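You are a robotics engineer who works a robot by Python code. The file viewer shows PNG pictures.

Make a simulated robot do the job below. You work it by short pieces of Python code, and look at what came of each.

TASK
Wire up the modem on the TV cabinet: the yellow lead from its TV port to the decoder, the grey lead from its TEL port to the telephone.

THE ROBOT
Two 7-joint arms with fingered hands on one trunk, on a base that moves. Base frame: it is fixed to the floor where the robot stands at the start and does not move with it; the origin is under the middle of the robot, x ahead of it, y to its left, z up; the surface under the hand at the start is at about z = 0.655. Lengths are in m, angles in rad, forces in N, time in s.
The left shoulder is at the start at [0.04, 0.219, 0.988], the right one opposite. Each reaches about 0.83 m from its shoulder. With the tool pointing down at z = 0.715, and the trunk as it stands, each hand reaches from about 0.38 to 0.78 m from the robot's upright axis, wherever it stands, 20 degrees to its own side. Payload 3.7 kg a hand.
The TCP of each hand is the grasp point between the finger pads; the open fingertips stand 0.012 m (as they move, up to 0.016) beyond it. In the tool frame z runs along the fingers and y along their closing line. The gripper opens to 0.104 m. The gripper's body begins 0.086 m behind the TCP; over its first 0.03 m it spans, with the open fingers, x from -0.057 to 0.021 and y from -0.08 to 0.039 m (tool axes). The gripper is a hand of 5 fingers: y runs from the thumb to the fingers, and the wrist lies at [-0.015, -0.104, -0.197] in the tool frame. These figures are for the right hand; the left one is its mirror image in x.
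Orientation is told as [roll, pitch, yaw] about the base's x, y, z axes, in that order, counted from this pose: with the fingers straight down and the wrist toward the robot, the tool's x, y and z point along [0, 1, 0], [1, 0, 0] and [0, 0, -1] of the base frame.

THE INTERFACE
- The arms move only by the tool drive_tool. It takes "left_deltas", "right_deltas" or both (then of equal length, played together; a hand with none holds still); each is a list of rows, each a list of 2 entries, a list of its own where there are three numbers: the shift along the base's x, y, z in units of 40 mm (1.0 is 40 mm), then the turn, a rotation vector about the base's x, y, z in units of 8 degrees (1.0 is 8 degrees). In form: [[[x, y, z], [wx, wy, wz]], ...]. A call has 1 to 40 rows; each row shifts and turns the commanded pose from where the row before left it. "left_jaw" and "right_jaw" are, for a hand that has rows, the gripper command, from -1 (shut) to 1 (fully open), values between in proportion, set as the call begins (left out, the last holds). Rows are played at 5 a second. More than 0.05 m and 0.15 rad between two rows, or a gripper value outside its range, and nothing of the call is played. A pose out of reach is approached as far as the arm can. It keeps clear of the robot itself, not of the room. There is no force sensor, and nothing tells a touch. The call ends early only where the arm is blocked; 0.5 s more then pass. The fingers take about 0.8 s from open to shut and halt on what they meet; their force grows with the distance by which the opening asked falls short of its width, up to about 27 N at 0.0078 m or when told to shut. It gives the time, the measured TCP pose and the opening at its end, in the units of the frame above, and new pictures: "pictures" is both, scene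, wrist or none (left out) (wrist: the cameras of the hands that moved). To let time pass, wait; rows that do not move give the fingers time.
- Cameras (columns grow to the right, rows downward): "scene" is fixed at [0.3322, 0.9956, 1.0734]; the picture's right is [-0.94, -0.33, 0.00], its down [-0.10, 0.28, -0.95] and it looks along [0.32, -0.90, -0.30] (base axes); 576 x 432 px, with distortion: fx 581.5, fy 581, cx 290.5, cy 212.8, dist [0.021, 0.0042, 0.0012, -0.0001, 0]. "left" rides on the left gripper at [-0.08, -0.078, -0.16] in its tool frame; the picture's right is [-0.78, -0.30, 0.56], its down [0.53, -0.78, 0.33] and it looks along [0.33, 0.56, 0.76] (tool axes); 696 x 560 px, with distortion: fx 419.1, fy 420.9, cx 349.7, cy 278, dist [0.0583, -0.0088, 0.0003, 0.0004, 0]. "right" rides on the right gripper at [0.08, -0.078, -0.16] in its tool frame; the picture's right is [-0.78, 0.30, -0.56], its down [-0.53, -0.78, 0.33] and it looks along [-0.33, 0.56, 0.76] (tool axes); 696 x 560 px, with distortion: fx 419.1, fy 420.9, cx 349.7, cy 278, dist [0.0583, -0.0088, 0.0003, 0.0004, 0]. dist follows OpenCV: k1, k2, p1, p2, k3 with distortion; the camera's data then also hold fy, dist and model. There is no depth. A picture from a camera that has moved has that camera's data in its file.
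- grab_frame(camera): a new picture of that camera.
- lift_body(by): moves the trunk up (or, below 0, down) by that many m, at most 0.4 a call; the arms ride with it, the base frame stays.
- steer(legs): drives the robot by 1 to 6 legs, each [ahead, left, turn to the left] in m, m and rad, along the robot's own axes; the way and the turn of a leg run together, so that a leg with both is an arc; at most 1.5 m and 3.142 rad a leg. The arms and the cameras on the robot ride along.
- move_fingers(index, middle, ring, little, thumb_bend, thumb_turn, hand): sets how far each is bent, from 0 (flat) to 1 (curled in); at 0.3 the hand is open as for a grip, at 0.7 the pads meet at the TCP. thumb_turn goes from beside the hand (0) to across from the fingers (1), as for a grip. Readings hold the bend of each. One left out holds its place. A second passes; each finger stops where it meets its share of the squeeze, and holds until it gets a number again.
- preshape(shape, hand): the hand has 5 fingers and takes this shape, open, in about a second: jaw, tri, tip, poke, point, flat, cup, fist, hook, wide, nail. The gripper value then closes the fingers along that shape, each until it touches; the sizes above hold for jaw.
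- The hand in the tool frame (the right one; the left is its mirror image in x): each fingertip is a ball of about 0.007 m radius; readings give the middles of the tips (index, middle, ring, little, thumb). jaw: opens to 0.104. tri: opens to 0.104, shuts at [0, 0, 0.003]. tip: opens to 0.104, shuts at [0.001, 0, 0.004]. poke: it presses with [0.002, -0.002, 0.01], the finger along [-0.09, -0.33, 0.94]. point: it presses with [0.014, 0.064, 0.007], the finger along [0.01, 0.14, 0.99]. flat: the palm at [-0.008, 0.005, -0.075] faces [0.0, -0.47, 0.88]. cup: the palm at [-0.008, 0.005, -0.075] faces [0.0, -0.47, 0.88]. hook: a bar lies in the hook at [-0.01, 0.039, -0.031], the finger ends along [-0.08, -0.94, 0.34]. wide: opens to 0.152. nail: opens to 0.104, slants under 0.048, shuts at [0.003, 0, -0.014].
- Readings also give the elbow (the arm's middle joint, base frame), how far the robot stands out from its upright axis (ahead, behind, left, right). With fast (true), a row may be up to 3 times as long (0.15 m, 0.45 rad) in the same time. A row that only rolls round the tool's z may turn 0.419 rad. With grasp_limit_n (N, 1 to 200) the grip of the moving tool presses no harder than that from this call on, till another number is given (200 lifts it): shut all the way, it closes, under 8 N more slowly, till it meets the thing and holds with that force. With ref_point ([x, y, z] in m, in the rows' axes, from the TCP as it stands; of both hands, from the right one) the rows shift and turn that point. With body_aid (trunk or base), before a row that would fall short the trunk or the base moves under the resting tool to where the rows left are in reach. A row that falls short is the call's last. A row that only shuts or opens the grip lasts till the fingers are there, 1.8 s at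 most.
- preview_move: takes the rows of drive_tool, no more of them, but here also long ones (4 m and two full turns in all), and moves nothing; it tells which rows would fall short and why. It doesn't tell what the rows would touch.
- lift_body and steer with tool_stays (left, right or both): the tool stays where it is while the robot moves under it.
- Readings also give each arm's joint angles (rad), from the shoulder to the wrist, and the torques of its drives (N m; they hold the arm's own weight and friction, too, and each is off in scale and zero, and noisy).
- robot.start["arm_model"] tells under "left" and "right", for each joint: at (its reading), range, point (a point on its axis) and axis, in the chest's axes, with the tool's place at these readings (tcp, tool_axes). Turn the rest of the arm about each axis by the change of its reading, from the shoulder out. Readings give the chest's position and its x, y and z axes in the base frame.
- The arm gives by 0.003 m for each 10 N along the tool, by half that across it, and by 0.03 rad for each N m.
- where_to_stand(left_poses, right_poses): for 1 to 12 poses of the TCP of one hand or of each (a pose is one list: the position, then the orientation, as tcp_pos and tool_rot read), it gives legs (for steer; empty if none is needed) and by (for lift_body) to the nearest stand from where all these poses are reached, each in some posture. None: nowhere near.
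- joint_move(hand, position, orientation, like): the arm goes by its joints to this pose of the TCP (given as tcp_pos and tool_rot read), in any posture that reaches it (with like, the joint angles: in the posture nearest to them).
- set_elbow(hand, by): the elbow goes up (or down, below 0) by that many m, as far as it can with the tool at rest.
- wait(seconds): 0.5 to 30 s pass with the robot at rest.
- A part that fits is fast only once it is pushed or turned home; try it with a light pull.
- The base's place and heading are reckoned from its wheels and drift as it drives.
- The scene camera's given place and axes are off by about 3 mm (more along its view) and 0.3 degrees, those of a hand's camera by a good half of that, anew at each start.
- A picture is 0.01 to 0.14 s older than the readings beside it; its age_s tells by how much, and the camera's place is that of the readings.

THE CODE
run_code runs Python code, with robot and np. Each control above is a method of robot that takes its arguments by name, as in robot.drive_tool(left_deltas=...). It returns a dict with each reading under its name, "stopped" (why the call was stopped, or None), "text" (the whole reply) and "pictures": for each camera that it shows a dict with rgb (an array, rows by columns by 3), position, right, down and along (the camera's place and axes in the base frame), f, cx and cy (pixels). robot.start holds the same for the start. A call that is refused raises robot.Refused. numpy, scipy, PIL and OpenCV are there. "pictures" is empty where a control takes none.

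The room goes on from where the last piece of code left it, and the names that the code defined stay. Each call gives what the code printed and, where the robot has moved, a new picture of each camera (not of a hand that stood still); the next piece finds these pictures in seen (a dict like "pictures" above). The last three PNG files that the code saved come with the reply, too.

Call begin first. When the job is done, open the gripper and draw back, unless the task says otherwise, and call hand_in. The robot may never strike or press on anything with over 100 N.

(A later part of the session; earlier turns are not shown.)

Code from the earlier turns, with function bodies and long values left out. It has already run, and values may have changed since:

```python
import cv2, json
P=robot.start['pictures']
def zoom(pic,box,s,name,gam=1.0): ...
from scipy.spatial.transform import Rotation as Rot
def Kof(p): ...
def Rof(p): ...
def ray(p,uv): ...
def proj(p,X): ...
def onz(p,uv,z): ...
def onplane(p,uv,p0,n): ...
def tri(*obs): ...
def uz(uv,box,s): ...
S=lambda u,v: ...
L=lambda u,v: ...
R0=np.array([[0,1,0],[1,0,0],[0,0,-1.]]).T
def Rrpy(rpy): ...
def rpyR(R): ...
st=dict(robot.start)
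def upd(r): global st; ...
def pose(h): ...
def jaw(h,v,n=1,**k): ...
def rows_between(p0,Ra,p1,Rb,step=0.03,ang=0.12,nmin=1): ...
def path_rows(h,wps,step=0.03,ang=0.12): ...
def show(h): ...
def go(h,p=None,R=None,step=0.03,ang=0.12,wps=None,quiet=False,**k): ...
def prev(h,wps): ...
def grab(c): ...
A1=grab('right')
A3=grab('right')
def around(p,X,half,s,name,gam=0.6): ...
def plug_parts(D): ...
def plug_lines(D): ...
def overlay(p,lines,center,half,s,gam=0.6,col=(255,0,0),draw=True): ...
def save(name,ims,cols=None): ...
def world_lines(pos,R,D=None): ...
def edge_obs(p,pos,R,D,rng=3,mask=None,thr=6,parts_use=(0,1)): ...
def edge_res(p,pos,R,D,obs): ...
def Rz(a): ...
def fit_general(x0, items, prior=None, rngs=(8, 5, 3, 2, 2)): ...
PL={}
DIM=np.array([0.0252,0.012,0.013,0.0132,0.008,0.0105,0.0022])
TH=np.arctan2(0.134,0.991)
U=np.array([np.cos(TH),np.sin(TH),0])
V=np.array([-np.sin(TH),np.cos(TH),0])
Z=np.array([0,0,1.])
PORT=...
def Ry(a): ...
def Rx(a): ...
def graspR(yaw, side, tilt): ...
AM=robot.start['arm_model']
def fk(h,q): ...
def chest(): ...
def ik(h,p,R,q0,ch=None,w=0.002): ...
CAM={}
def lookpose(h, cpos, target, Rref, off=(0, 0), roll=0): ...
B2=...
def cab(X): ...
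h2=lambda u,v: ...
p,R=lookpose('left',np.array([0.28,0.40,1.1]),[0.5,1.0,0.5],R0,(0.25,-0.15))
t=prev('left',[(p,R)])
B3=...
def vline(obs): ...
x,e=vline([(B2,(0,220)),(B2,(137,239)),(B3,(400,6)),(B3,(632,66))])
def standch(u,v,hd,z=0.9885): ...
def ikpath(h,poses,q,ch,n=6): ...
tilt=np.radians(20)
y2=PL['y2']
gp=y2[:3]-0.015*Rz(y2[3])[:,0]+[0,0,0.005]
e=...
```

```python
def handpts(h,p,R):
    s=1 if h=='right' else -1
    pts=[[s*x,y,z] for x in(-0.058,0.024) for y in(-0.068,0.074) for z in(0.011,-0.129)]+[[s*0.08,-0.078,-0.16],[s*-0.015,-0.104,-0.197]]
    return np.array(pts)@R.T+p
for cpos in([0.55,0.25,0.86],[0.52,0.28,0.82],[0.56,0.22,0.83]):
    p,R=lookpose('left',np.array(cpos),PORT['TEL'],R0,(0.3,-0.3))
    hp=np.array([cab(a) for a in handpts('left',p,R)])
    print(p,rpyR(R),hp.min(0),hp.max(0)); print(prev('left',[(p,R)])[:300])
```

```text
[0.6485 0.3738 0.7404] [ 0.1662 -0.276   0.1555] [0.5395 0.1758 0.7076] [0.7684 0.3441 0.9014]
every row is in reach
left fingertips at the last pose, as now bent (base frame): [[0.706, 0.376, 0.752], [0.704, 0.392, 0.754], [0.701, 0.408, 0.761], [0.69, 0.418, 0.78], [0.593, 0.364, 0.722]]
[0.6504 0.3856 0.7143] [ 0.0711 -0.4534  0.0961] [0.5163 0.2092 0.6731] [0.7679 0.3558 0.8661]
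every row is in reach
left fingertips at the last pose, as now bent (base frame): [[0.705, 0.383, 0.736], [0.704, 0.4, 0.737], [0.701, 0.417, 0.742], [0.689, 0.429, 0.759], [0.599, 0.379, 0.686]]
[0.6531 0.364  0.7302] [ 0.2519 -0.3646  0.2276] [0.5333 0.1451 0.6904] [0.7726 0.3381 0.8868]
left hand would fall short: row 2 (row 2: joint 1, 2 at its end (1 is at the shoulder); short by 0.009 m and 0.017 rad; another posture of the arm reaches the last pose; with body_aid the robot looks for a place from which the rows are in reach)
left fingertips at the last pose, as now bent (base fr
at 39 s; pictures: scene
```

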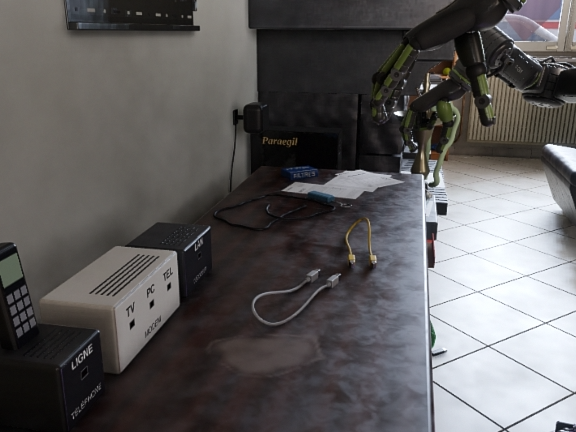

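```python
r=upd(robot.preshape(shape='tip',hand='left')); r=jaw('left',-0.6)
p,R=lookpose('left',np.array([0.55,0.25,0.86]),PORT['TEL'],R0,(0.3,-0.3))
r=go('left',p,R); r=upd(robot.wait(seconds=0.5)); show('left')
C1=grab('left')
p,R=lookpose('left',np.array([0.56,0.40,0.84]),PORT['TV'],R0,(0.15,-0.3))
hp=np.array([cab(a) for a in handpts('left',p,R)]);print(hp.min(0),hp.max(0)); t=prev('left',[(p,R)]);print(t)
if t.startswith('every'):
    r=go('left',p,R); r=upd(robot.wait(seconds=0.5)); C2=grab('left')
ims=[overlay(c,[],PORT[n],(30,30),7,0.8) for c in(C1,C2) for n in['TV','PC','TEL','LAN']]
save('a.png',ims,4); save('b.png',C1['rgb'])
```

```text
left pos [0.6499, 0.3741, 0.7414] rot [0.166, -0.275, 0.156] w 0.0201 q [-1.166, 2.435, 0.571, 1.463, 0.7, -0.602, 1.613] elb [0.2753, 0.4156, 1.0728]
left pos [0.6504, 0.374, 0.7416] rot [0.165, -0.276, 0.158] w 0.0201 q [-1.168, 2.435, 0.572, 1.461, 0.696, -0.602, 1.614] elb [0.2748, 0.4165, 1.0696]
[0.5883 0.3225 0.6739] [0.8061 0.4612 0.8727]
left hand would fall short: row 1 (row 1: joint 1, 2 at its end (1 is at the shoulder); short by 0.056 m and 0.087 rad; another posture of the arm reaches the last pose; with body_aid the robot looks for a place from which the rows are in reach)
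left fingertips at the last pose, as now bent (base frame): [[0.683, 0.488, 0.696], [0.654, 0.495, 0.743], [0.648, 0.511, 0.75], [0.645, 0.522, 0.757], [0.647, 0.488, 0.69]]
Traceback (most recent call last):
  File "code18", line 10, in <module>
    ims=[overlay(c,[],PORT[n],(30,30),7,0.8) for c in(C1,C2) for n in['TV','PC','TEL','LAN']]
                                                         ^^
NameError: name 'C2' is not defined
at 45 s; pictures: scene, left
```

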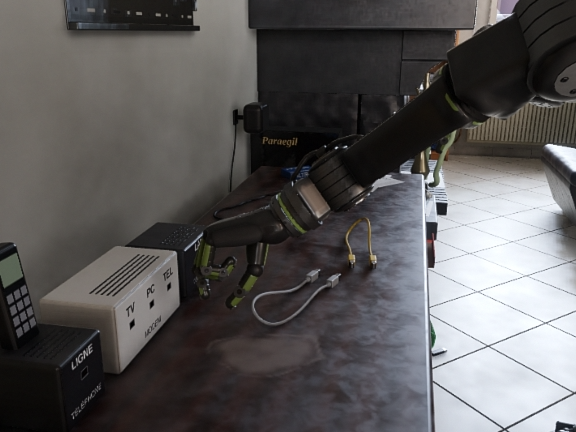

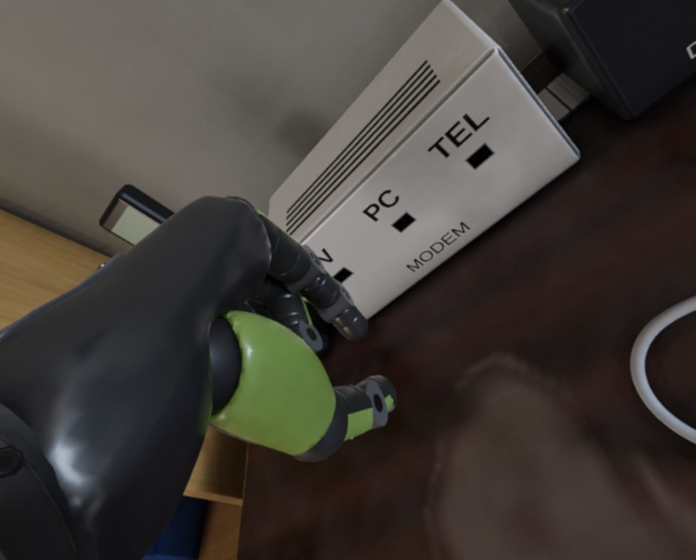

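```python
def rectify(p,c,ex,ey,half,res=0.0001,gam=0.8):
    nx=int(2*half[0]/res);ny=int(2*half[1]/res)
    a,b=np.meshgrid((np.arange(nx)-nx/2+.5)*res,(np.arange(ny)-ny/2+.5)*res)
    X=np.array(c)+a[...,None]*ex+b[...,None]*ey; uv=proj(p,X.reshape(-1,3)).reshape(ny,nx,2).astype(np.float32)
    im=cv2.remap(p['rgb'],uv[...,0],uv[...,1],cv2.INTER_CUBIC)
    return ((im/255.)**gam*255).astype(np.uint8)
def grid(im,res,stepm=0.005,col=(0,255,255)):
    im=im.copy();h,w=im.shape[:2];s=stepm/res
    for i in range(-40,41):
        for j in range(-40,41):
            x=int(round(w/2+i*s));y=int(round(h/2+j*s))
            if 0<=x<w and 0<=y<h: cv2.drawMarker(im,(x,y),col if(i or j) else(255,0,0),cv2.MARKER_CROSS,5 if (i or j) else 15,1)
    return im
ims=[grid(rectify(c,PORT[n],-V,-Z,(0.02,0.02)),0.0001) for c,n in[(C1,'TEL'),(C1,'PC'),(B2,'LIGNE'),(P['scene'],'TV'),(P['scene'],'LIGNE'),(P['left'],'LAN')]]
save('a.png',ims,3); save('b.png',overlay(C1,[],PORT['TEL'],(30,30),14,0.8))
r=go('left',[0.52,0.33,0.90],R0)
r=upd(robot.joint_move(hand='left',position=[0.42,0.30,0.92],orientation=[0,0,0],like=[1.37,0.95,-1.0,2.1,2.0,-1.6,1.0]));show('left')
```

```text
left pos [0.5191, 0.3275, 0.8981] rot [0.002, 0.001, -0.007] w 0.0201 q [-0.496, 2.239, 0.463, 1.813, 1.7, -0.777, 0.7] elb [0.1532, 0.4635, 1.1595]
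left pos [0.4197, 0.3012, 0.9191] rot [-0.001, -0.002, 0.001] w 0.0201 q [1.36, 1.272, -0.852, 2.19, 1.319, -1.607, 0.829] elb [0.148, 0.5168, 0.9838]
at 51 s; pictures: scene, left, a.png, b.png
```

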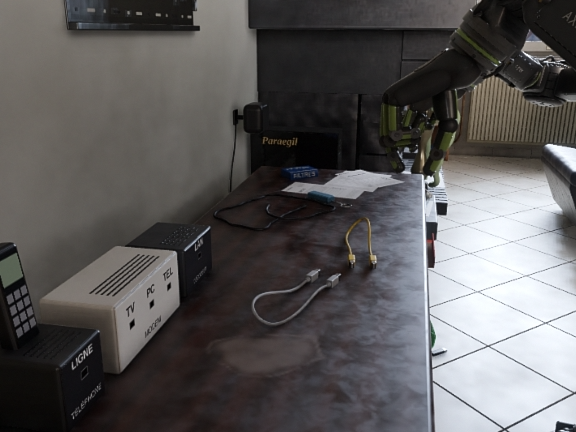

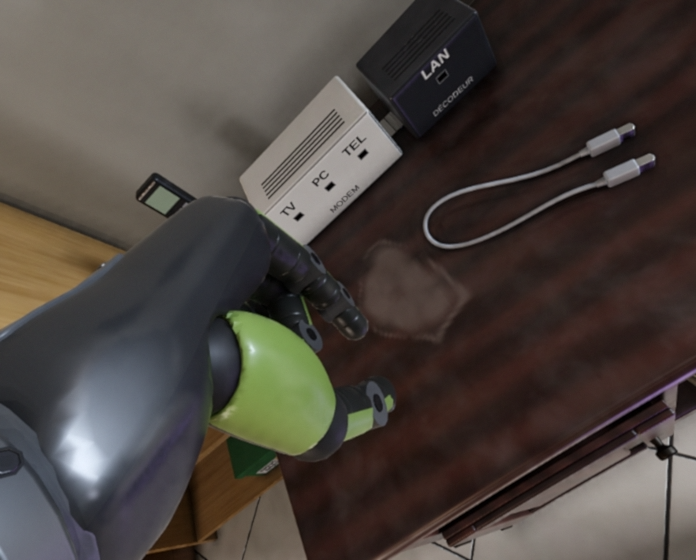

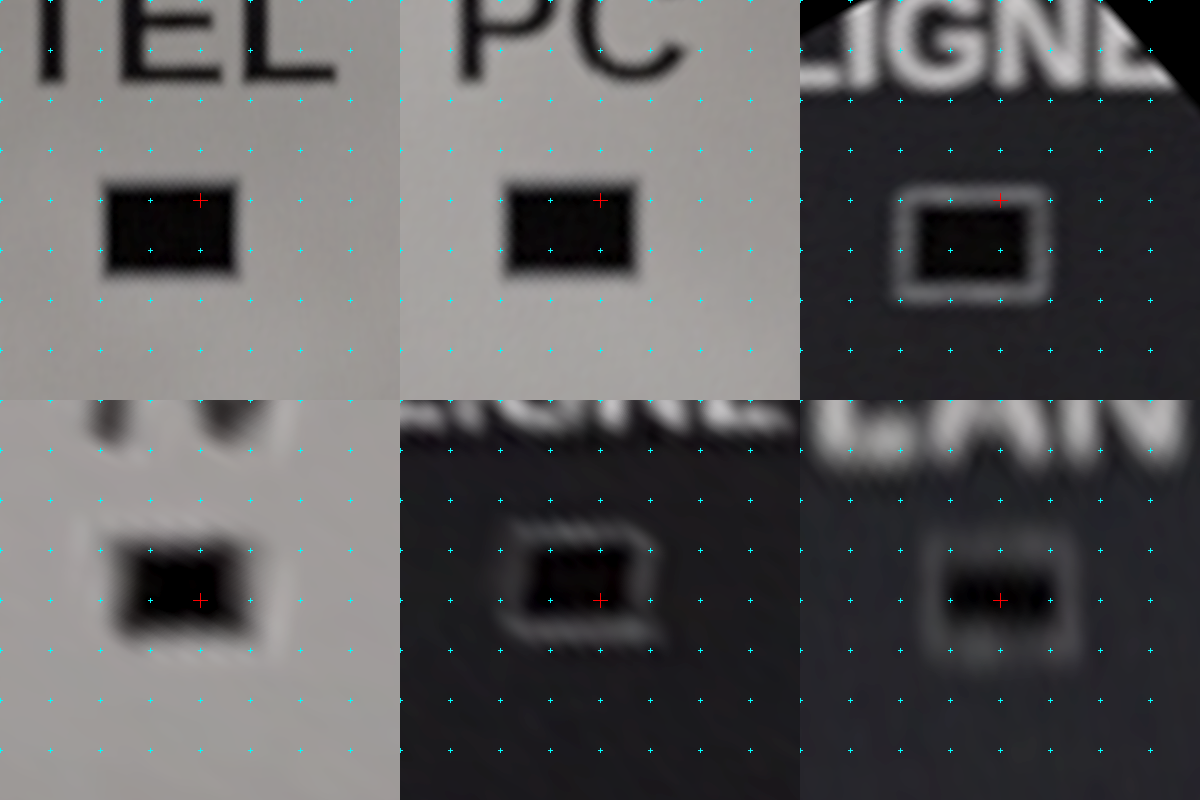

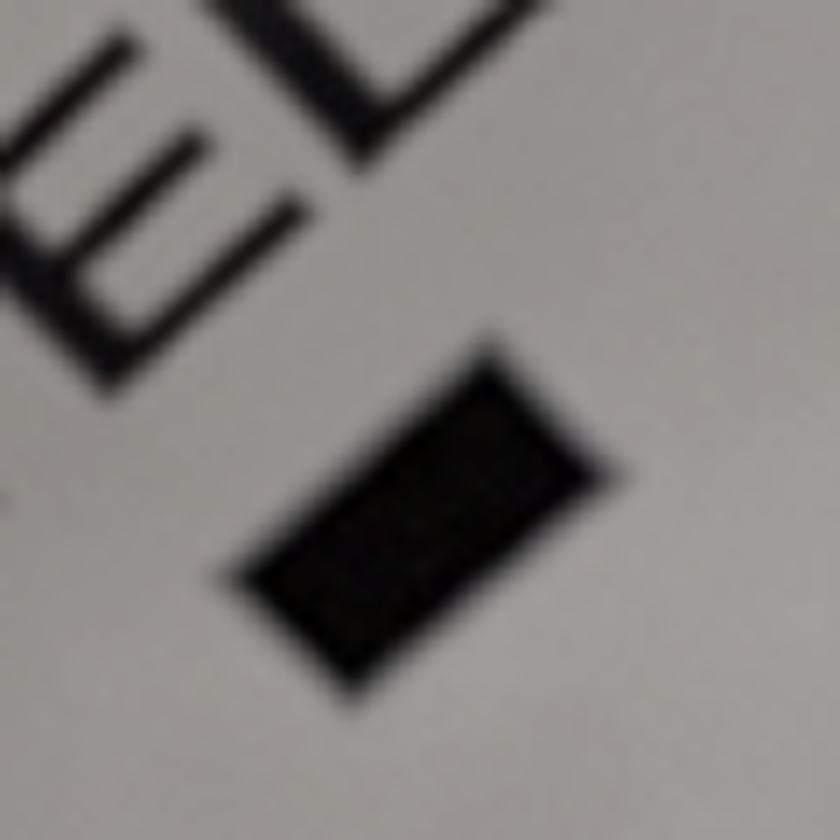

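```python
for pit in(60,70,80):
  for yaw in (0,20):
    R=Rz(np.radians(yaw))@Ry(-np.radians(pit))@R0; cp,cR=CAM['right']
    cpos=np.array([0.375,0.03,0.725]); p=cpos-R@cp
    d=(R@cR).T@(PL['y2'][:3]-cpos)
    hp=handpts('right',p,R)
    print(pit,yaw,p,(d[:2]/d[2]*420+[350,278]).round(),hp[:,2].min().round(3),hp[-1],prev('right',[(p,R)])[:150].split('\n')[0])
```

```text
60 0 [ 0.5519 -0.0495  0.7127] [173. 437.] 0.648 [ 0.3293 -0.0645  0.7211] right hand would fall short: row 2 (row 2: joint 3, 5 at its end (1 is at the shoulder); short by 0.111 m and 0.524 rad; another posture of the arm re
60 20 [0.5684 0.0158 0.7127] [304. 523.] 0.648 [ 0.3643 -0.0744  0.7211] right hand would fall short: row 1, 2 (row 1: joint 5 at its end (1 is at the shoulder); short by 0.022 m and 0.087 rad; another posture of the arm re
70 0 [ 0.5513 -0.0495  0.7436] [124. 529.] 0.676 [ 0.3306 -0.0645  0.7132] right hand would fall short: row 2, 3 (row 2: joint 5 at its end (1 is at the shoulder); short by 0.055 m and 0.332 rad; another posture of the arm re
70 20 [0.5679 0.0156 0.7436] [275. 614.] 0.676 [ 0.3656 -0.074   0.7132] right hand would fall short: row 2, 3 (row 2: joint 5 at its end (1 is at the shoulder); short by 0.076 m and 0.367 rad; another posture of the arm re
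80 0 [ 0.5454 -0.0495  0.7739] [ 63. 649.] 0.705 [ 0.3334 -0.0645  0.7057] right hand would fall short: row 2, 3 (row 2: joint 3, 5 at its end (1 is at the shoulder); short by 0.047 m and 0.349 rad; another posture of the arm
80 20 [0.5623 0.0136 0.7739] [245. 735.] 0.705 [ 0.3682 -0.073   0.7057] right hand would fall short: row 2, 3 (row 2: joint 5 at its end (1 is at the shoulder); short by 0.08 m and 0.471 rad; another posture of the arm rea
at 51 s; pictures: scene
```

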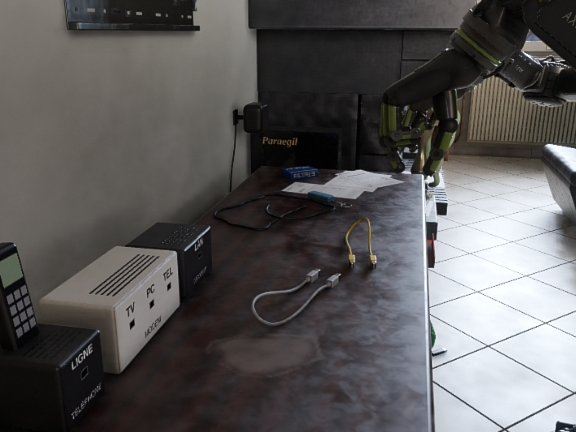

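```python
def insR(h,tilt,roll=np.pi/2,yaw=None):
    s=1 if h=='right' else -1
    return Rz(TH if yaw is None else yaw)@Rx(s*roll)@graspR(0,s,tilt)
tilt=np.radians(22)
q=np.array(st['right_joint angles'])
res=ikpath('right',[pose('right'),(gp,graspR(y2[3],1,tilt)),(gp+[0,0,0.1],graspR(y2[3],1,tilt))],q,chest())
for q,e in res: print(q.round(2),round(e,4))
rng=np.random.default_rng(0)
for (u,v,hd,z) in[(0.10,0.30,0,0.9885),(0.10,0.30,0,1.1),(0.10,0.2,20,0.9885),(0.11,0.42,0,0.9885)]:
    ch=standch(u,v,np.radians(hd),z); print(u,v,hd,z)
    pI=PORT['TV']-0.012*U
    ps=[(ch[0]+ch[1]@(gp+[0,0,0.1-0.9885]),ch[1]@graspR(y2[3],1,tilt)),(pI-0.12*U+0.08*Z,graspR(TH+0.5,1,tilt)),(pI-0.1*U+0.03*Z,insR('right',tilt)),(pI,insR('right',tilt))]
    for q,e in ikpath('right',ps,res[-1][0],ch,10): print('   ',q.round(2),round(e,4),cab(ch[0]+ch[1]@fk('right',q)[2][3]).round(2))
```

```text
[ 1.36  0.96 -1.12  2.16 -2.11  1.58 -2.05] 0.0
[ 1.    0.54 -1.26  1.64 -2.29  0.89 -2.19] 0.0
[ 1.16  0.57 -1.19  1.75 -2.14  1.08 -2.17] 0.0
0.1 0.3 0 0.9885
    [ 1.17  0.56 -1.18  1.75 -2.13  1.09 -2.17] 0.0 [ 0.4  -0.07  0.89]
    [ 1.24 -0.01 -1.21  1.38 -2.75  1.98 -0.94] 0.0 [0.44 0.1  0.89]
    [ 0.64  0.13 -0.37  1.42 -2.14  1.3  -0.76] 0.0 [0.34 0.05 0.75]
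    [ 0.98 -0.   -0.33  0.63 -2.04  1.13 -1.18] 0.0 [0.41 0.09 0.83]
0.1 0.3 0 1.1
    [ 1.17  0.56 -1.18  1.75 -2.13  1.09 -2.17] 0.0 [ 0.4  -0.07  1.  ]
    [ 1.08 -0.   -1.32  1.28 -2.84  1.79 -0.85] 0.0 [0.42 0.1  0.96]
    [ 0.59  0.18 -0.54  1.16 -1.98  1.   -0.99] 0.0 [0.33 0.03 0.85]
    [ 1.04 -0.08 -0.4   0.13 -1.77  0.89 -1.61] 0.0198 [0.42 0.11 0.96]
0.1 0.2 20 0.9885
    [ 1.17  0.56 -1.18  1.75 -2.13  1.09 -2.17] 0.0 [ 0.51 -0.05  0.89]
    [ 1.47  0.2  -1.51  1.42 -2.32  1.99 -0.53] 0.0 [0.52 0.07 0.96]
    [ 0.76  0.69 -0.88  1.68 -2.04  0.8  -0.15] 0.0 [ 0.45 -0.11  0.81]
    [ 0.89  0.5  -0.84  1.13 -1.74  0.79 -0.65] 0.0 [ 0.48 -0.05  0.82]
0.11 0.42 0 0.9885
    [ 1.17  0.56 -1.18  1.75 -2.13  1.09 -2.17] 0.0 [0.41 0.05 0.89]
    [ 1.19  0.35 -1.16  1.72 -2.68  1.99 -0.99] 0.0 [0.43 0.11 0.88]
    [ 0.59  0.41 -0.31  1.47 -1.87  1.33 -0.88] 0.0 [0.33 0.08 0.76]
    [ 0.93  0.24 -0.35  0.75 -1.86  1.26 -1.26] 0.0 [0.41 0.13 0.82]
at 51 s; pictures: none, as the robot has not moved
```

```python
def fine(h,p,R,tol=0.0005,n=3,step=0.02,**k):
    for i in range(n):
        r=go(h,p,R,step=step,quiet=True,**k)
        if r['stopped']: break
        r=upd(robot.wait(seconds=0.5))
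        a,B=pose(h); e=np.array(p)-a; er=np.linalg.norm(Rot.from_matrix(R@B.T).as_rotvec())
        if np.linalg.norm(e)<tol and er<0.005: break
    a,B=pose(h); print(h,'err mm',((a-p)*1000).round(1),'rot',np.degrees(Rot.from_matrix(B@R.T).as_rotvec()).round(2),'q',st[h+'_joint angles'])
    return r
MID=np.array([0.0004,-0.0005,0.0037])
def tips(h):
    p,R=pose(h); return np.array(st[h+'_fingertips'])@R.T+p
def circle(c,r,n=None,k=24):
    n=np.array(n,float);n/=np.linalg.norm(n);a=np.cross(n,[0.3,0.5,0.81]);a/=np.linalg.norm(a);b=np.cross(n,a);t=np.linspace(0,2*np.pi,k)
    return c+r*(np.outer(np.cos(t),a)+np.outer(np.sin(t),b))
def tiplines(h,pic): 
    T=tips(h); return [circle(T[i],0.007,T[i]-pic['position']) for i in(0,4)]
r=upd(robot.preshape(shape='tip',hand='right')); r=jaw('right',-0.5); print(r['right_width'],r['right_fingertips'])
Rg=graspR(y2[3],1,tilt); gc=y2[:3]-0.015*Rz(y2[3])[:,0]
pg=gc-Rg@MID
r=go('right',pg+[0,0,0.08],Rg)
r=fine('right',pg+[0,0,0.025],Rg)
D1=grab('right')
x=fit_general(PL['y2'],lambda x:[(D1,x[:3],Rz(x[3]),DIM,None),(A1,x[:3],Rz(x[3]),DIM,None),(A3,x[:3],Rz(x[3]),DIM,None)],rngs=(5,3,2)); print(x,PL['y2'])
save('a.png',overlay(D1,world_lines(y2[:3],Rz(y2[3]))+tiplines('right',D1),gc+[0,0,0.01],(100,90),6))
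```

```text
0.026 [[-0.0003, 0.0196, 0.0039], [-0.009, -0.0035, -0.0474], [-0.0247, -0.0067, -0.0546], [-0.0365, -0.0081, -0.0603], [0.0004, -0.0205, 0.0038]]
right pos [0.5254, -0.0144, 0.7455] rot [0.381, 0.0, 0.281] w 0.0259 q [1.136, 0.567, -1.183, 1.751, -2.168, 1.073, -2.173] elb [0.294, -0.3729, 0.8741]
right err mm [0.3 2.4 2. ] rot [-0.23 -0.43  0.06] q [1.049, 0.555, -1.227, 1.698, -2.253, 0.967, -2.185]
n [70, 106, 158] med 0.27693037924172115
[0.5205 0.0004 0.6627 1.8531] [0.5205 0.0004 0.6632 1.8518]
at 60 s; pictures: scene, right, a.png
```

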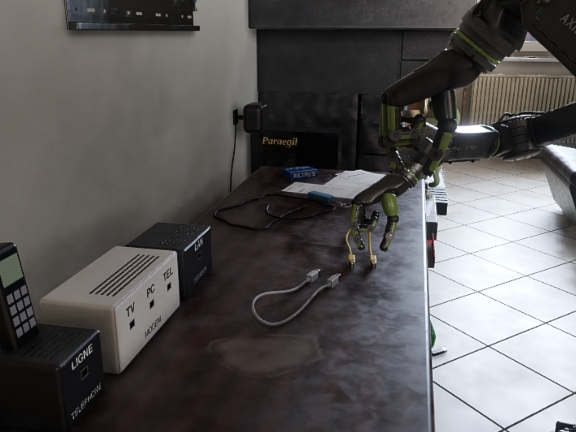

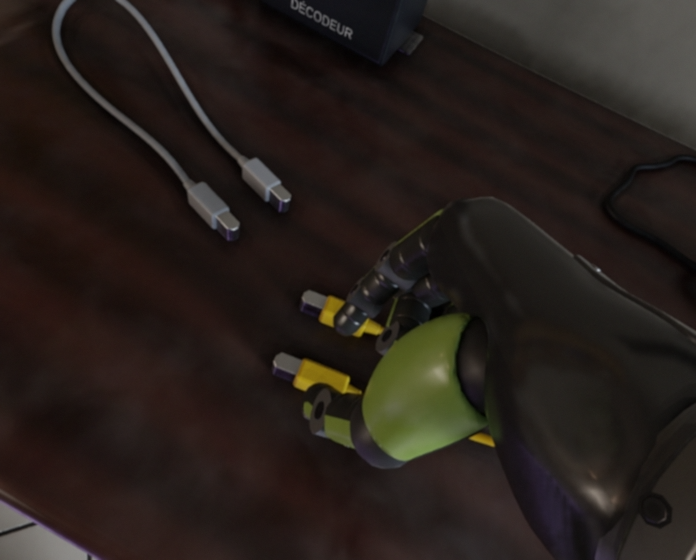

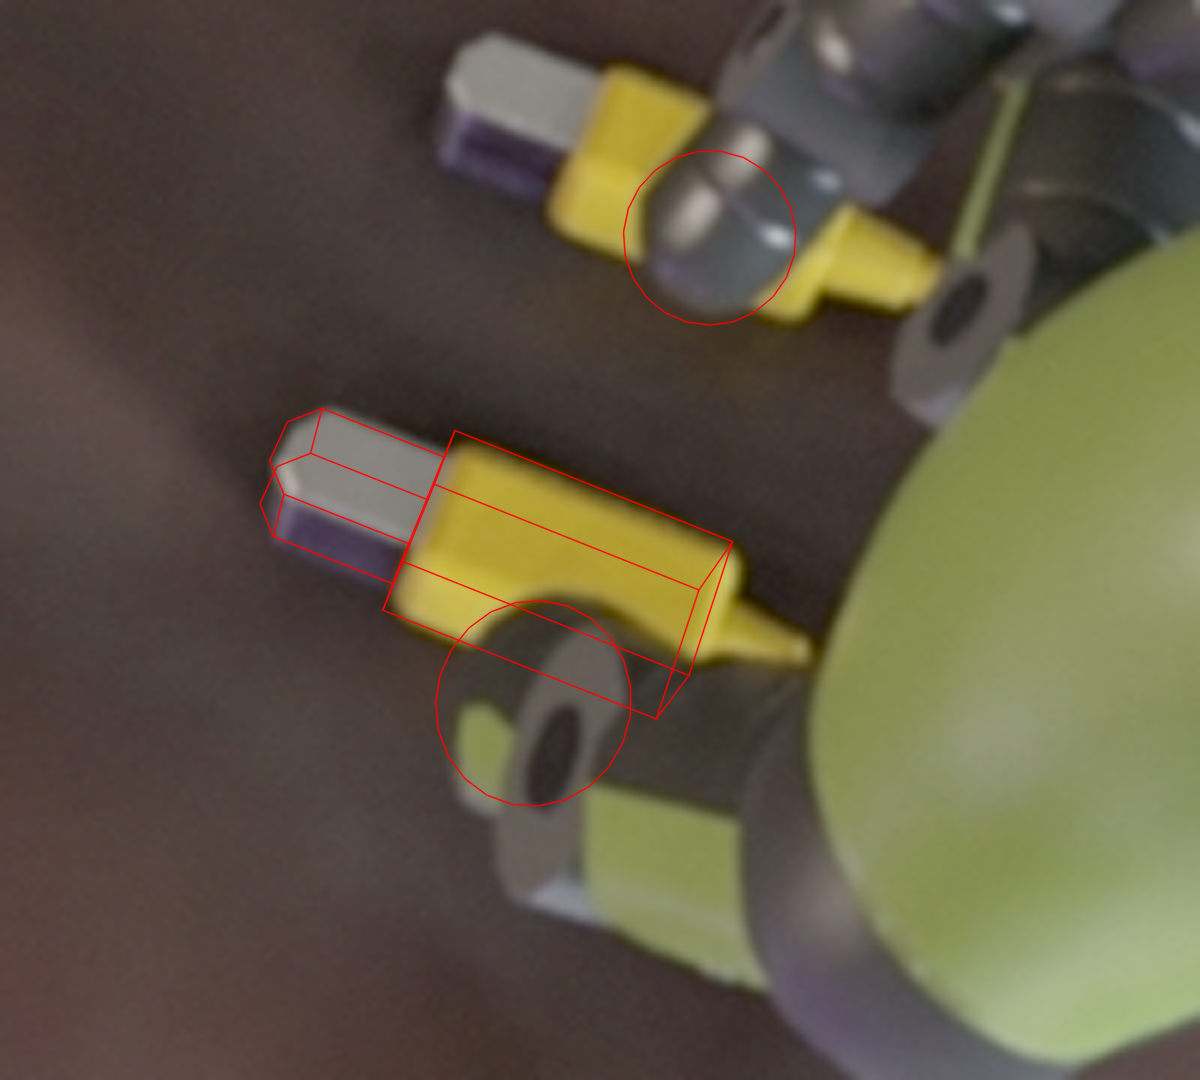

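```python
def step(h,d,w=(0,0,0),n=1,**k):
    return upd(robot.drive_tool(**{h+'_deltas':[[list(map(float,np.array(d)/n/0.04)),list(map(float,np.array(w)/n/np.radians(8)))]]*n},**k))
def camtcp(h,pic):
    cp,cR=CAM[h]; R=Rof(pic)@cR.T; return np.array(pic['position'])-R@cp,R
def flow(a,b,box):
    x0,y0,x1,y1=box; g=lambda p:cv2.cvtColor(p['rgb'],cv2.COLOR_RGB2GRAY).astype(np.float32)
    M=np.array([[1,0,x0],[0,1,y0]],np.float32)
    _,M=cv2.findTransformECC(g(a)[y0:y1,x0:x1],g(b),M,cv2.MOTION_TRANSLATION,(3,100,1e-5),None,3); return M[:,2]-[x0,y0]
ref=grab('right'); p0=pose('right')[0]; Xp=y2[:3]+0.005*Rz(y2[3])[:,0]; cum=np.zeros(3)
f0=fk('right',st['right_joint angles'])[0]
for d in [(0,0,0),(0,-1,0),(0,-1,0),(0,-1,0),(0,-1,0),(0,1,0),(0,1,0),(0,1,0),(0,1,0),(0,0,1),(0,0,1),(0,0,1),(0,0,-1),(0,0,-1),(0,0,-1)]:
    step('right',np.array(d)*0.001); cum+=d; upd(robot.wait(seconds=0.5)); pic=grab('right')
    print(cum,'tcp',((pose('right')[0]-p0)*1000).round(1),'cam',((camtcp('right',pic)[0]-p0)*1000).round(1),'fk',((fk('right',st['right_joint angles'])[0]-f0)*1000).round(1),'pred',(proj(pic,Xp)-proj(ref,Xp))[0].round(1),'seen',flow(ref,pic,(265,345,305,385)).round(1))
```

```text
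[0. 0. 0.] tcp [ 0.1 -0.1 -0.1] cam [ 1.9 -1.3 -0. ] fk [0. 0. 0.] pred [-0.3 -0.1] seen [-0.4 -0.3]
[ 0. -1.  0.] tcp [ 0.  -0.4  1. ] cam [ 2.4 -1.   0.3] fk [ 0.3 -0.8  0.6] pred [-0.6  1. ] seen [-1.9 -0. ]
[ 0. -2.  0.] tcp [ 1.4 -2.3  0.3] cam [ 2.  -2.3  0.1] fk [ 0.9 -2.5  0. ] pred [-2.1 -1.1] seen [-5.  -1.2]
[ 0. -3.  0.] tcp [ 0.1 -4.2 -0.4] cam [ 0.9 -3.9  0.7] fk [ 0.  -2.8  1. ] pred [-3.3 -4.3] seen [-5.5 -3.5]
[ 0. -4.  0.] tcp [ 2.6 -3.9 -0.2] cam [ 0.8 -3.6  0. ] fk [ 0.8 -4.   0.5] pred [-2.5 -4.3] seen [-6.7 -4.1]
[ 0. -3.  0.] tcp [ 2.6 -3.9 -0.2] cam [ 0.8 -3.6  0. ] fk [ 0.8 -4.   0.5] pred [-2.5 -4.3] seen [-6.7 -4.1]
[ 0. -2.  0.] tcp [ 1.  -2.6  1. ] cam [ 1.3 -2.1 -0.1] fk [ 0.9 -2.   1.4] pred [-1.  -2.1] seen [-4.7 -0.6]
[ 0. -1.  0.] tcp [ 1.6 -1.4  0.6] cam [ 1.7 -2.7  0.1] fk [ 1.1 -1.6  1.5] pred [-2.3 -2.2] seen [-3.3 -0.3]
[0. 0. 0.] tcp [ 2.1  0.4 -0.3] cam [ 2.1 -0.7  0.3] fk [ 1.2 -0.3  0.6] pred [0.4 1.1] seen [-1.4  1.2]
[0. 0. 1.] tcp [ 1.7 -0.7  0.9] cam [ 1.6 -0.8  0.4] fk [ 1.4 -1.6  0.9] pred [0.6 0.3] seen [-2.9  1.3]
[0. 0. 2.] tcp [1.9 0.4 1.7] cam [3.  0.7 3.4] fk [0.9 0.  2.8] pred [0.6 6.1] seen [-1.7  3.1]
[0. 0. 3.] tcp [ 2.  -0.9  4.4] cam [ 2.  -0.5  2.1] fk [ 1.5 -1.1  4. ] pred [0.3 2.3] seen [-3.   3.4]
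[0. 0. 2.] tcp [1.7 0.7 2.2] cam [ 1.6 -0.2  1.7] fk [ 1.5 -0.4  2.5] pred [1.4 1.7] seen [-1.9  2.8]
[0. 0. 1.] tcp [ 1.  -0.3  1.9] cam [ 2.2 -2.   2.3] fk [ 0.8 -1.   1.8] pred [-2.3  1. ] seen [-2.1  1.4]
[0. 0. 0.] tcp [1.  0.5 0. ] cam [ 1.9 -0.3 -1. ] fk [ 0.8 -0.3  0.6] pred [1.5 0.3] seen [-0.9  0.9]
at 75 s; pictures: scene
```

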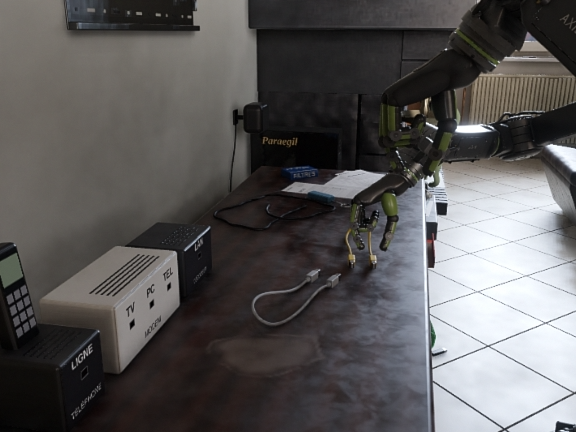

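```python
def orth(M): a,_,b=np.linalg.svd(M); return a@b
CAM={'right':(np.array([0.08,-0.078,-0.16]),orth(CAM['right'][1]+np.diag([-1,1,1])@CAM['left'][1]@np.diag([-1,1,1])))}
CAM['left']=(np.array([-0.08,-0.078,-0.16]),np.diag([-1,1,1])@CAM['right'][1]@np.diag([-1,1,1]))
print(CAM)
CMD={'right':(p0+np.array([1.4,-0.1,0.2])*1e-3,orth(pose('right')[1]+camtcp('right',pic)[1]+camtcp('right',ref)[1])),'left':pose('left')}
def resync(h):
    pic=grab(h); a,A=pose(h); b,B=camtcp(h,pic); CMD[h]=((a+b)/2,orth(A+B))
def mv(h,p=None,R=None,step=0.02,ang=0.1,wps=None,settle=0.0,quiet=False,**k):
    a,A=CMD[h]; rows=[]
    for p1,R1 in (wps or [(p,R)]):
        p1=a if p1 is None else np.array(p1,float); R1=A if R1 is None else R1
        rows+=rows_between(a,A,p1,R1,step,ang); a,A=p1,R1
    for i in range(0,len(rows),40):
        r=upd(robot.drive_tool(**{h+'_deltas':rows[i:i+40]},**k))
        if r['stopped']: break
    if r['stopped']: print(r['text'][:600]); resync(h)
    else: CMD[h]=(a,A)
    if settle: upd(robot.wait(seconds=settle))
    b,B=pose(h)
    if not quiet: print(h,'at',cab(b),'lag mm(u,v,z)',(cab(b-a)*1000).round(1),'rot',np.degrees(Rot.from_matrix(B@A.T).as_rotvec()).round(1),'q',np.round(st[h+'_joint angles'],2),'w',st[h+'_width'])
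    return r
def toolpic(h,pic):
    # the same picture, with the camera placed in the tool frame
    q=dict(pic); cp,cR=CAM[h]; q.update(position=cp,right=cR[:,0],down=cR[:,1],along=cR[:,2]); return q
gc=np.array([0.5205,0.0004,0.6628])-0.015*Rz(y2[3])[:,0]; pg=gc-Rg@MID
mv('right',pg+[0,0,0.008],Rg,step=0.006,settle=0.5)
for dz in(0.004,0.002,0.001,0.0):
    mv('right',pg+[0,0,dz],Rg,settle=0.5); print('  ',st['right_fingertips'][0],st['right_fingertips'][4],st['right_joint torques'],tips('right')[[0,4],2])
D2=grab('right')
save('a.png',overlay(D2,world_lines(y2[:3],Rz(y2[3]))+tiplines('right',D2),gc+[0,0,0.0],(100,90),6))
```

```text
{'right': (array([ 0.08 , -0.078, -0.16 ]), array([[-0.7764, -0.5343, -0.3343],
       [ 0.2947, -0.7766,  0.5567],
       [-0.5571,  0.3337,  0.7604]])), 'left': (array([-0.08 , -0.078, -0.16 ]), array([[-0.7764,  0.5343,  0.3343],
       [-0.2947, -0.7766,  0.5567],
       [ 0.5571,  0.3337,  0.7604]]))}
right at [ 0.5182 -0.0863  0.6732] lag mm(u,v,z) [-0.6 -0.5 -0.9] rot [ 0.1  0.3 -0.5] q [ 1.02  0.56 -1.24  1.68 -2.27  0.93 -2.18] w 0.0259
right at [ 0.5194 -0.0873  0.6694] lag mm(u,v,z) [ 0.6 -1.4 -0.7] rot [ 0.1  0.3 -0.5] q [ 1.01  0.56 -1.24  1.67 -2.27  0.92 -2.19] w 0.0259
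   [-0.0003, 0.0196, 0.0039] [0.0004, -0.0205, 0.0038] [12.66, 0.41, 8.86, 4.03, -0.12, -0.5, 0.02] [0.6656 0.6661]
right at [ 0.5177 -0.087   0.6672] lag mm(u,v,z) [-1.1 -1.1 -0.9] rot [ 0.1  0.4 -0.5] q [ 1.01  0.56 -1.24  1.67 -2.28  0.92 -2.19] w 0.0261
   [-0.0003, 0.0196, 0.0039] [0.0004, -0.0205, 0.0038] [12.07, -0.12, 8.07, 3.76, -0.1, -0.38, -0.07] [0.6634 0.664 ]
right at [ 0.5176 -0.0869  0.667 ] lag mm(u,v,z) [-1.2 -1.1 -0.1] rot [ 0.1  0.4 -0.3] q [ 1.01  0.56 -1.24  1.67 -2.28  0.92 -2.19] w 0.0261
   [-0.0003, 0.0196, 0.0039] [0.0004, -0.0205, 0.0038] [12.25, 0.27, 8.35, 4.0, -0.14, -0.47, -0.01] [0.6632 0.6638]
right at [ 0.5178 -0.087   0.6668] lag mm(u,v,z) [-1.  -1.1  0.7] rot [ 0.2  0.3 -0.5] q [ 1.01  0.56 -1.24  1.66 -2.27  0.92 -2.19] w 0.0266
   [-0.0003, 0.0196, 0.0039] [0.0004, -0.0205, 0.0038] [11.26, 0.54, 6.77, 3.25, -0.19, -0.24, -0.08] [0.663  0.6635]
at 80 s; pictures: scene, right, a.png
```

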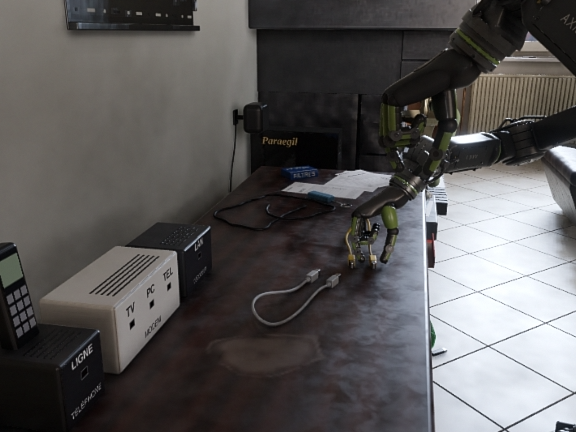

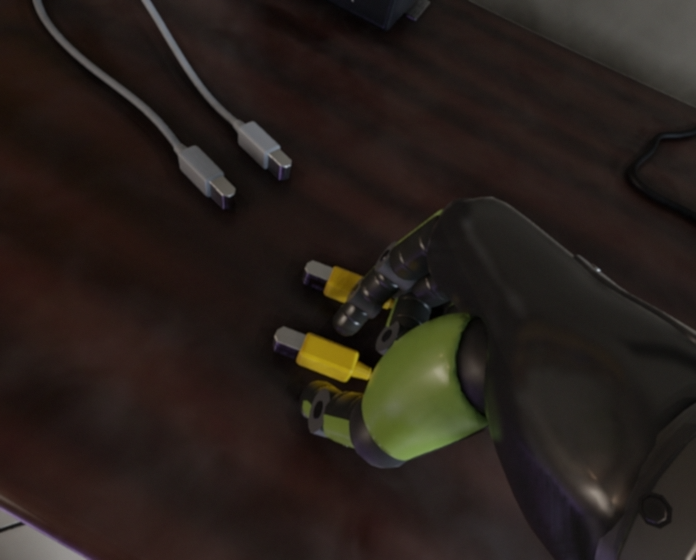

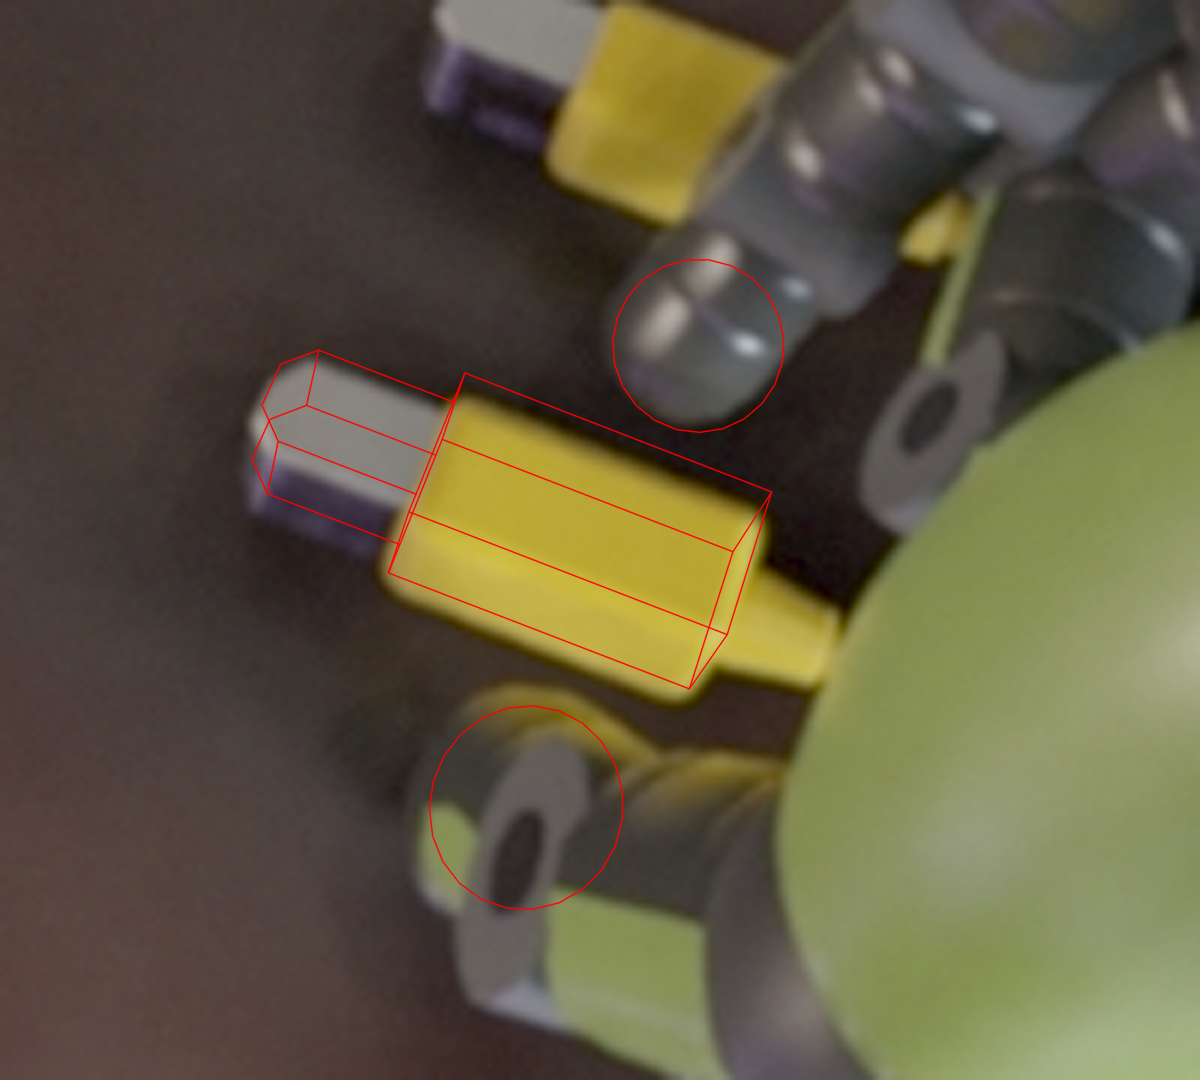

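```python
mv('right',CMD['right'][0]+0.0007*U+0.001*Z,None,settle=0.5)
r=jaw('right',-1,n=4); print(r['right_width'],r['right_fingertips'],r['right_bend'])
D3=grab('right')
mv('right',CMD['right'][0]+0.03*Z,None,step=0.008,settle=0.5); print(st['right_fingertips'])
D4=grab('right')
save('a.png',[overlay(toolpic('right',d),[],MID,(70,60),5) for d in(D3,D4)])
```

```text
right at [ 0.5201 -0.0853  0.6675] lag mm(u,v,z) [0.6 0.6 0.4] rot [ 0.1  0.4 -0.5] q [ 1.01  0.55 -1.24  1.66 -2.27  0.92 -2.19] w 0.0266
0.0049 [[0.0017, 0.009, 0.004], [-0.0095, -0.0031, -0.0548], [-0.0252, -0.0072, -0.0614], [-0.0359, -0.0079, -0.0675], [0.001, -0.0116, 0.0029]] [0.68, 0.98, 1.0, 1.0, 0.67, 1.0]
right at [ 0.5181 -0.0866  0.6967] lag mm(u,v,z) [-1.4 -0.7 -0.4] rot [ 0.1  0.3 -0.5] q [ 1.06  0.56 -1.23  1.7  -2.24  0.98 -2.18] w 0.0055
[[0.0011, 0.0094, 0.004], [-0.0078, -0.0024, -0.0589], [-0.0248, -0.0041, -0.0654], [-0.0369, -0.006, -0.0712], [0.003, -0.0121, 0.0033]]
at 85 s; pictures: scene, right, a.png
```

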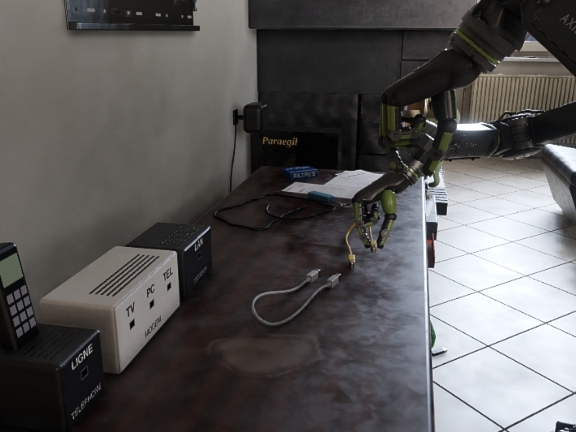

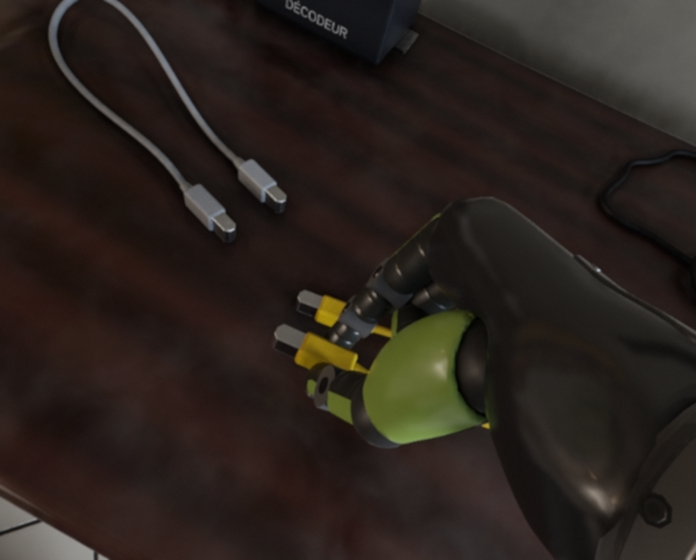

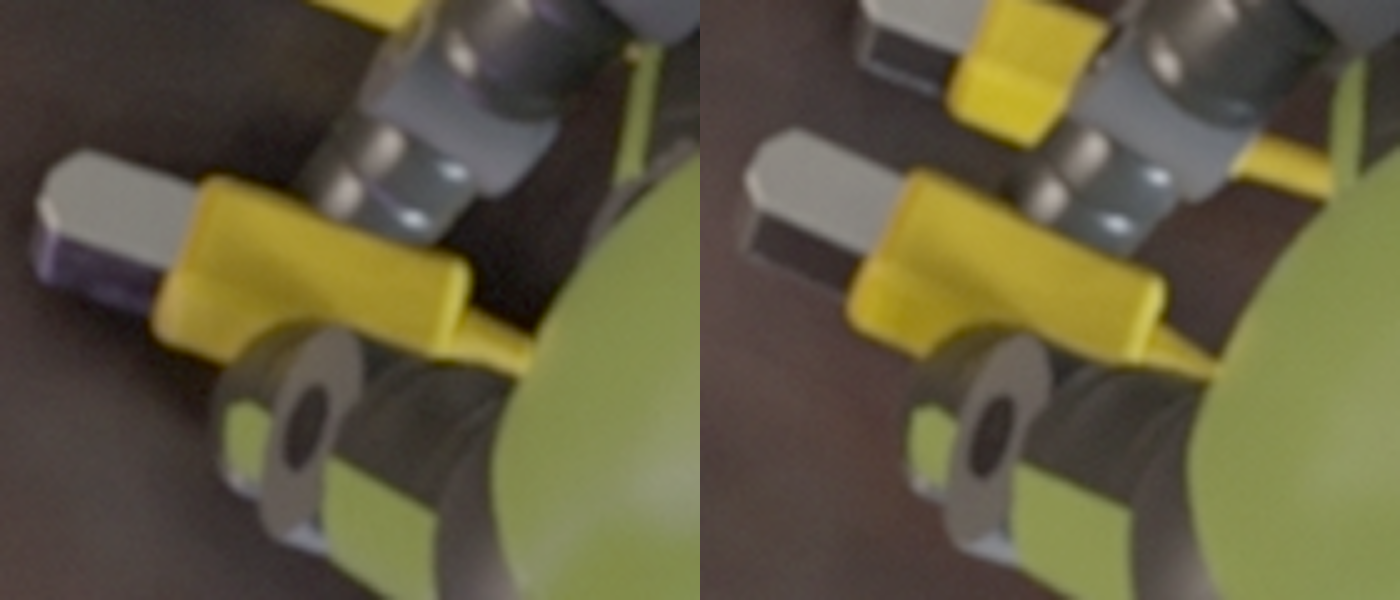

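```python
HC=[((-0.015,-0.104,-0.197),(-0.015,-0.075,-0.16),0.045),((-0.015,-0.075,-0.16),(-0.015,-0.045,-0.12),0.034),
((-0.035,-0.04,-0.11),(-0.035,0.018,-0.06),0.023),((0.0,-0.04,-0.11),(0.003,0.018,-0.06),0.021),
((0.01,0.025,-0.06),(0.005,0.032,-0.02),0.011),((0.005,0.032,-0.02),(0,0.012,0.004),0.009),
((-0.01,0.018,-0.03),(-0.042,0.015,-0.04),0.018),
((0,-0.04,-0.09),(0,-0.04,-0.04),0.017),((0,-0.04,-0.04),(0,-0.012,0.003),0.010),((0.08,-0.078,-0.16),(0.03,-0.08,-0.16),0.022)]
def spheres(h,p,R,q=None,ch=None,cam=True):
    s=1 if h=='right' else -1; out=[]
    for a,b,r in (HC if cam else HC[:-1]):
        for t in np.linspace(0,1,4): out.append([*(R@((np.array(a)*(1-t)+np.array(b)*t)*[s,1,1])+p),r])
    if q is not None:
        c,C=ch or chest(); J=fk(h,q)[2]@C.T+c
        for a,b,r in[(J[1],J[3],0.055),(J[3],J[5],0.048)]:
            for t in np.linspace(0,1,7): out.append([*(a*(1-t)+b*t),r])
    return np.array(out)
# boxes in cabinet coordinates (u,v,z)
BOX={'top':([0.41,-0.85,0],[0.93,0.52,0.656]),'modem':([0.80,0.157,0.656],[0.905,0.357,0.752]),'dec':([0.80,0.003,0.656],[0.905,0.133,0.743]),'phone':([0.80,0.38,0.656],[0.905,0.485,0.743]),'handset':([0.845,0.40,0.74],[0.92,0.465,0.88]),'wall':([0.94,-2,0],[1.2,2,2]),'shelf':([0.76,0.64,0],[1.0,1.4,2])}
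OFF=np.zeros(3)
def tocab(X): X=np.atleast_2d(X); return np.c_[X[:,:3]@U,X[:,:3]@V,X[:,2]]-OFF
def envclear(S,detail=False):
    c=tocab(S); d={}
    for n,(lo,hi) in BOX.items(): d[n]=(np.linalg.norm(np.maximum(0,np.maximum(np.array(lo)-c,c-np.array(hi))),axis=1)-S[:,3]).min()
    return {k:round(float(v),3) for k,v in d.items()} if detail else min(d.values())
def pairclear(A,B): return (np.linalg.norm(A[:,None,:3]-B[None,:,:3],axis=2)-A[:,None,3]-B[None,:,3]).min()
def losclear(c,t,S):
    d=t-c; f=np.clip((S[:,:3]-c)@d/(d@d),0,1); return (np.linalg.norm(S[:,:3]-c-f[:,None]*d,axis=1)-S[:,3]).min()
def planview(h,targets,cposs,other=None,nbest=3,maxik=25,minclear=0.035,los=0.002):
    o='left' if h=='right' else 'right'; So=other if other is not None else spheres(o,*pose(o),st[o+'_joint angles']); Sv=np.vstack([So[:36],So[40:]])
    q0=np.array(st[h+'_joint angles']); Rc=pose(h)[1]; cand=[]; s=1 if h=='left' else -1; targets=np.atleast_2d(targets); tg=targets.mean(0)
    for cpos in cposs:
        cpos=np.array(cpos,float)
        if min(losclear(cpos,t,Sv) for t in targets)<los: continue
        for off in[(0.25,-0.3),(0.5,-0.3),(0.55,0),(0.5,0.3),(0,-0.45),(-0.3,-0.45),(0.3,0)]:
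            for roll in np.radians(np.arange(-180,180,20)):
                p,R=lookpose(h,cpos,tg,Rc,(s*off[0],off[1]),roll); S=spheres(h,p,R)
                if envclear(S)<minclear or pairclear(S,So)<minclear: continue
                cand.append((np.linalg.norm(Rot.from_matrix(R@Rc.T).as_rotvec())+0.5*np.hypot(*off),cpos,off,p,R))
    cand.sort(key=lambda c:c[0]); out=[]; sh=chest()[0]+chest()[1]@np.array(AM[h]['point'][1]); k=0
    for cost,cpos,off,p,R in cand:
        if np.linalg.norm(spheres(h,p,R)[0,:3]-sh)>0.59: continue
        k+=1
        if k>maxik: break
        q,e=ik(h,p,R,q0)
        if e>0.001: continue
        S=spheres(h,p,R,q)
        if envclear(S)<minclear or pairclear(S,So)<minclear: continue
        out.append((p,R,q)); print('view',cab(cpos).round(2),off,'tcp',cab(p).round(2),'cost',round(cost,2),q.round(2),'clear',round(envclear(S),3),round(pairclear(S,So),3))
        if len(out)>=nbest: break
    print(len(cand),'candidates'); return out
mv('right',[0.52,0.03,0.77],None,step=0.012,settle=0.5)
pt,Rt=CMD['right']; nose=pt+Rt@MID+0.024*Rz(y2[3])[:,0]
vs=planview('left',nose,[nose+[0,0.16,0.03],nose+[-0.08,0.14,0.03],nose+[-0.05,0.14,0.07]])
```

```text
right at [ 0.5192 -0.0415  0.7707] lag mm(u,v,z) [-0.1 -1.6  0.7] rot [ 0.1  0.3 -0.5] q [ 1.2   0.45 -1.2   1.73 -2.2   1.15 -2.08] w 0.0061
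view [0.48 0.13 0.84] (0.55, 0) tcp [0.59 0.02 0.72] cost 1.29 [ 0.62  0.51 -0.51  1.37  1.7  -0.77 -0.45] clear 0.049 0.068
view [0.48 0.13 0.84] (0.5, -0.3) tcp [0.61 0.03 0.73] cost 1.36 [ 0.8   0.57 -0.67  1.35  1.62 -0.86 -0.75] clear 0.053 0.068
view [0.48 0.13 0.84] (0.25, -0.3) tcp [0.59 0.02 0.71] cost 1.4 [ 0.86  0.52 -0.71  1.27  1.66 -1.06 -0.86] clear 0.039 0.046
43 candidates
at 88 s; pictures: scene, right
```

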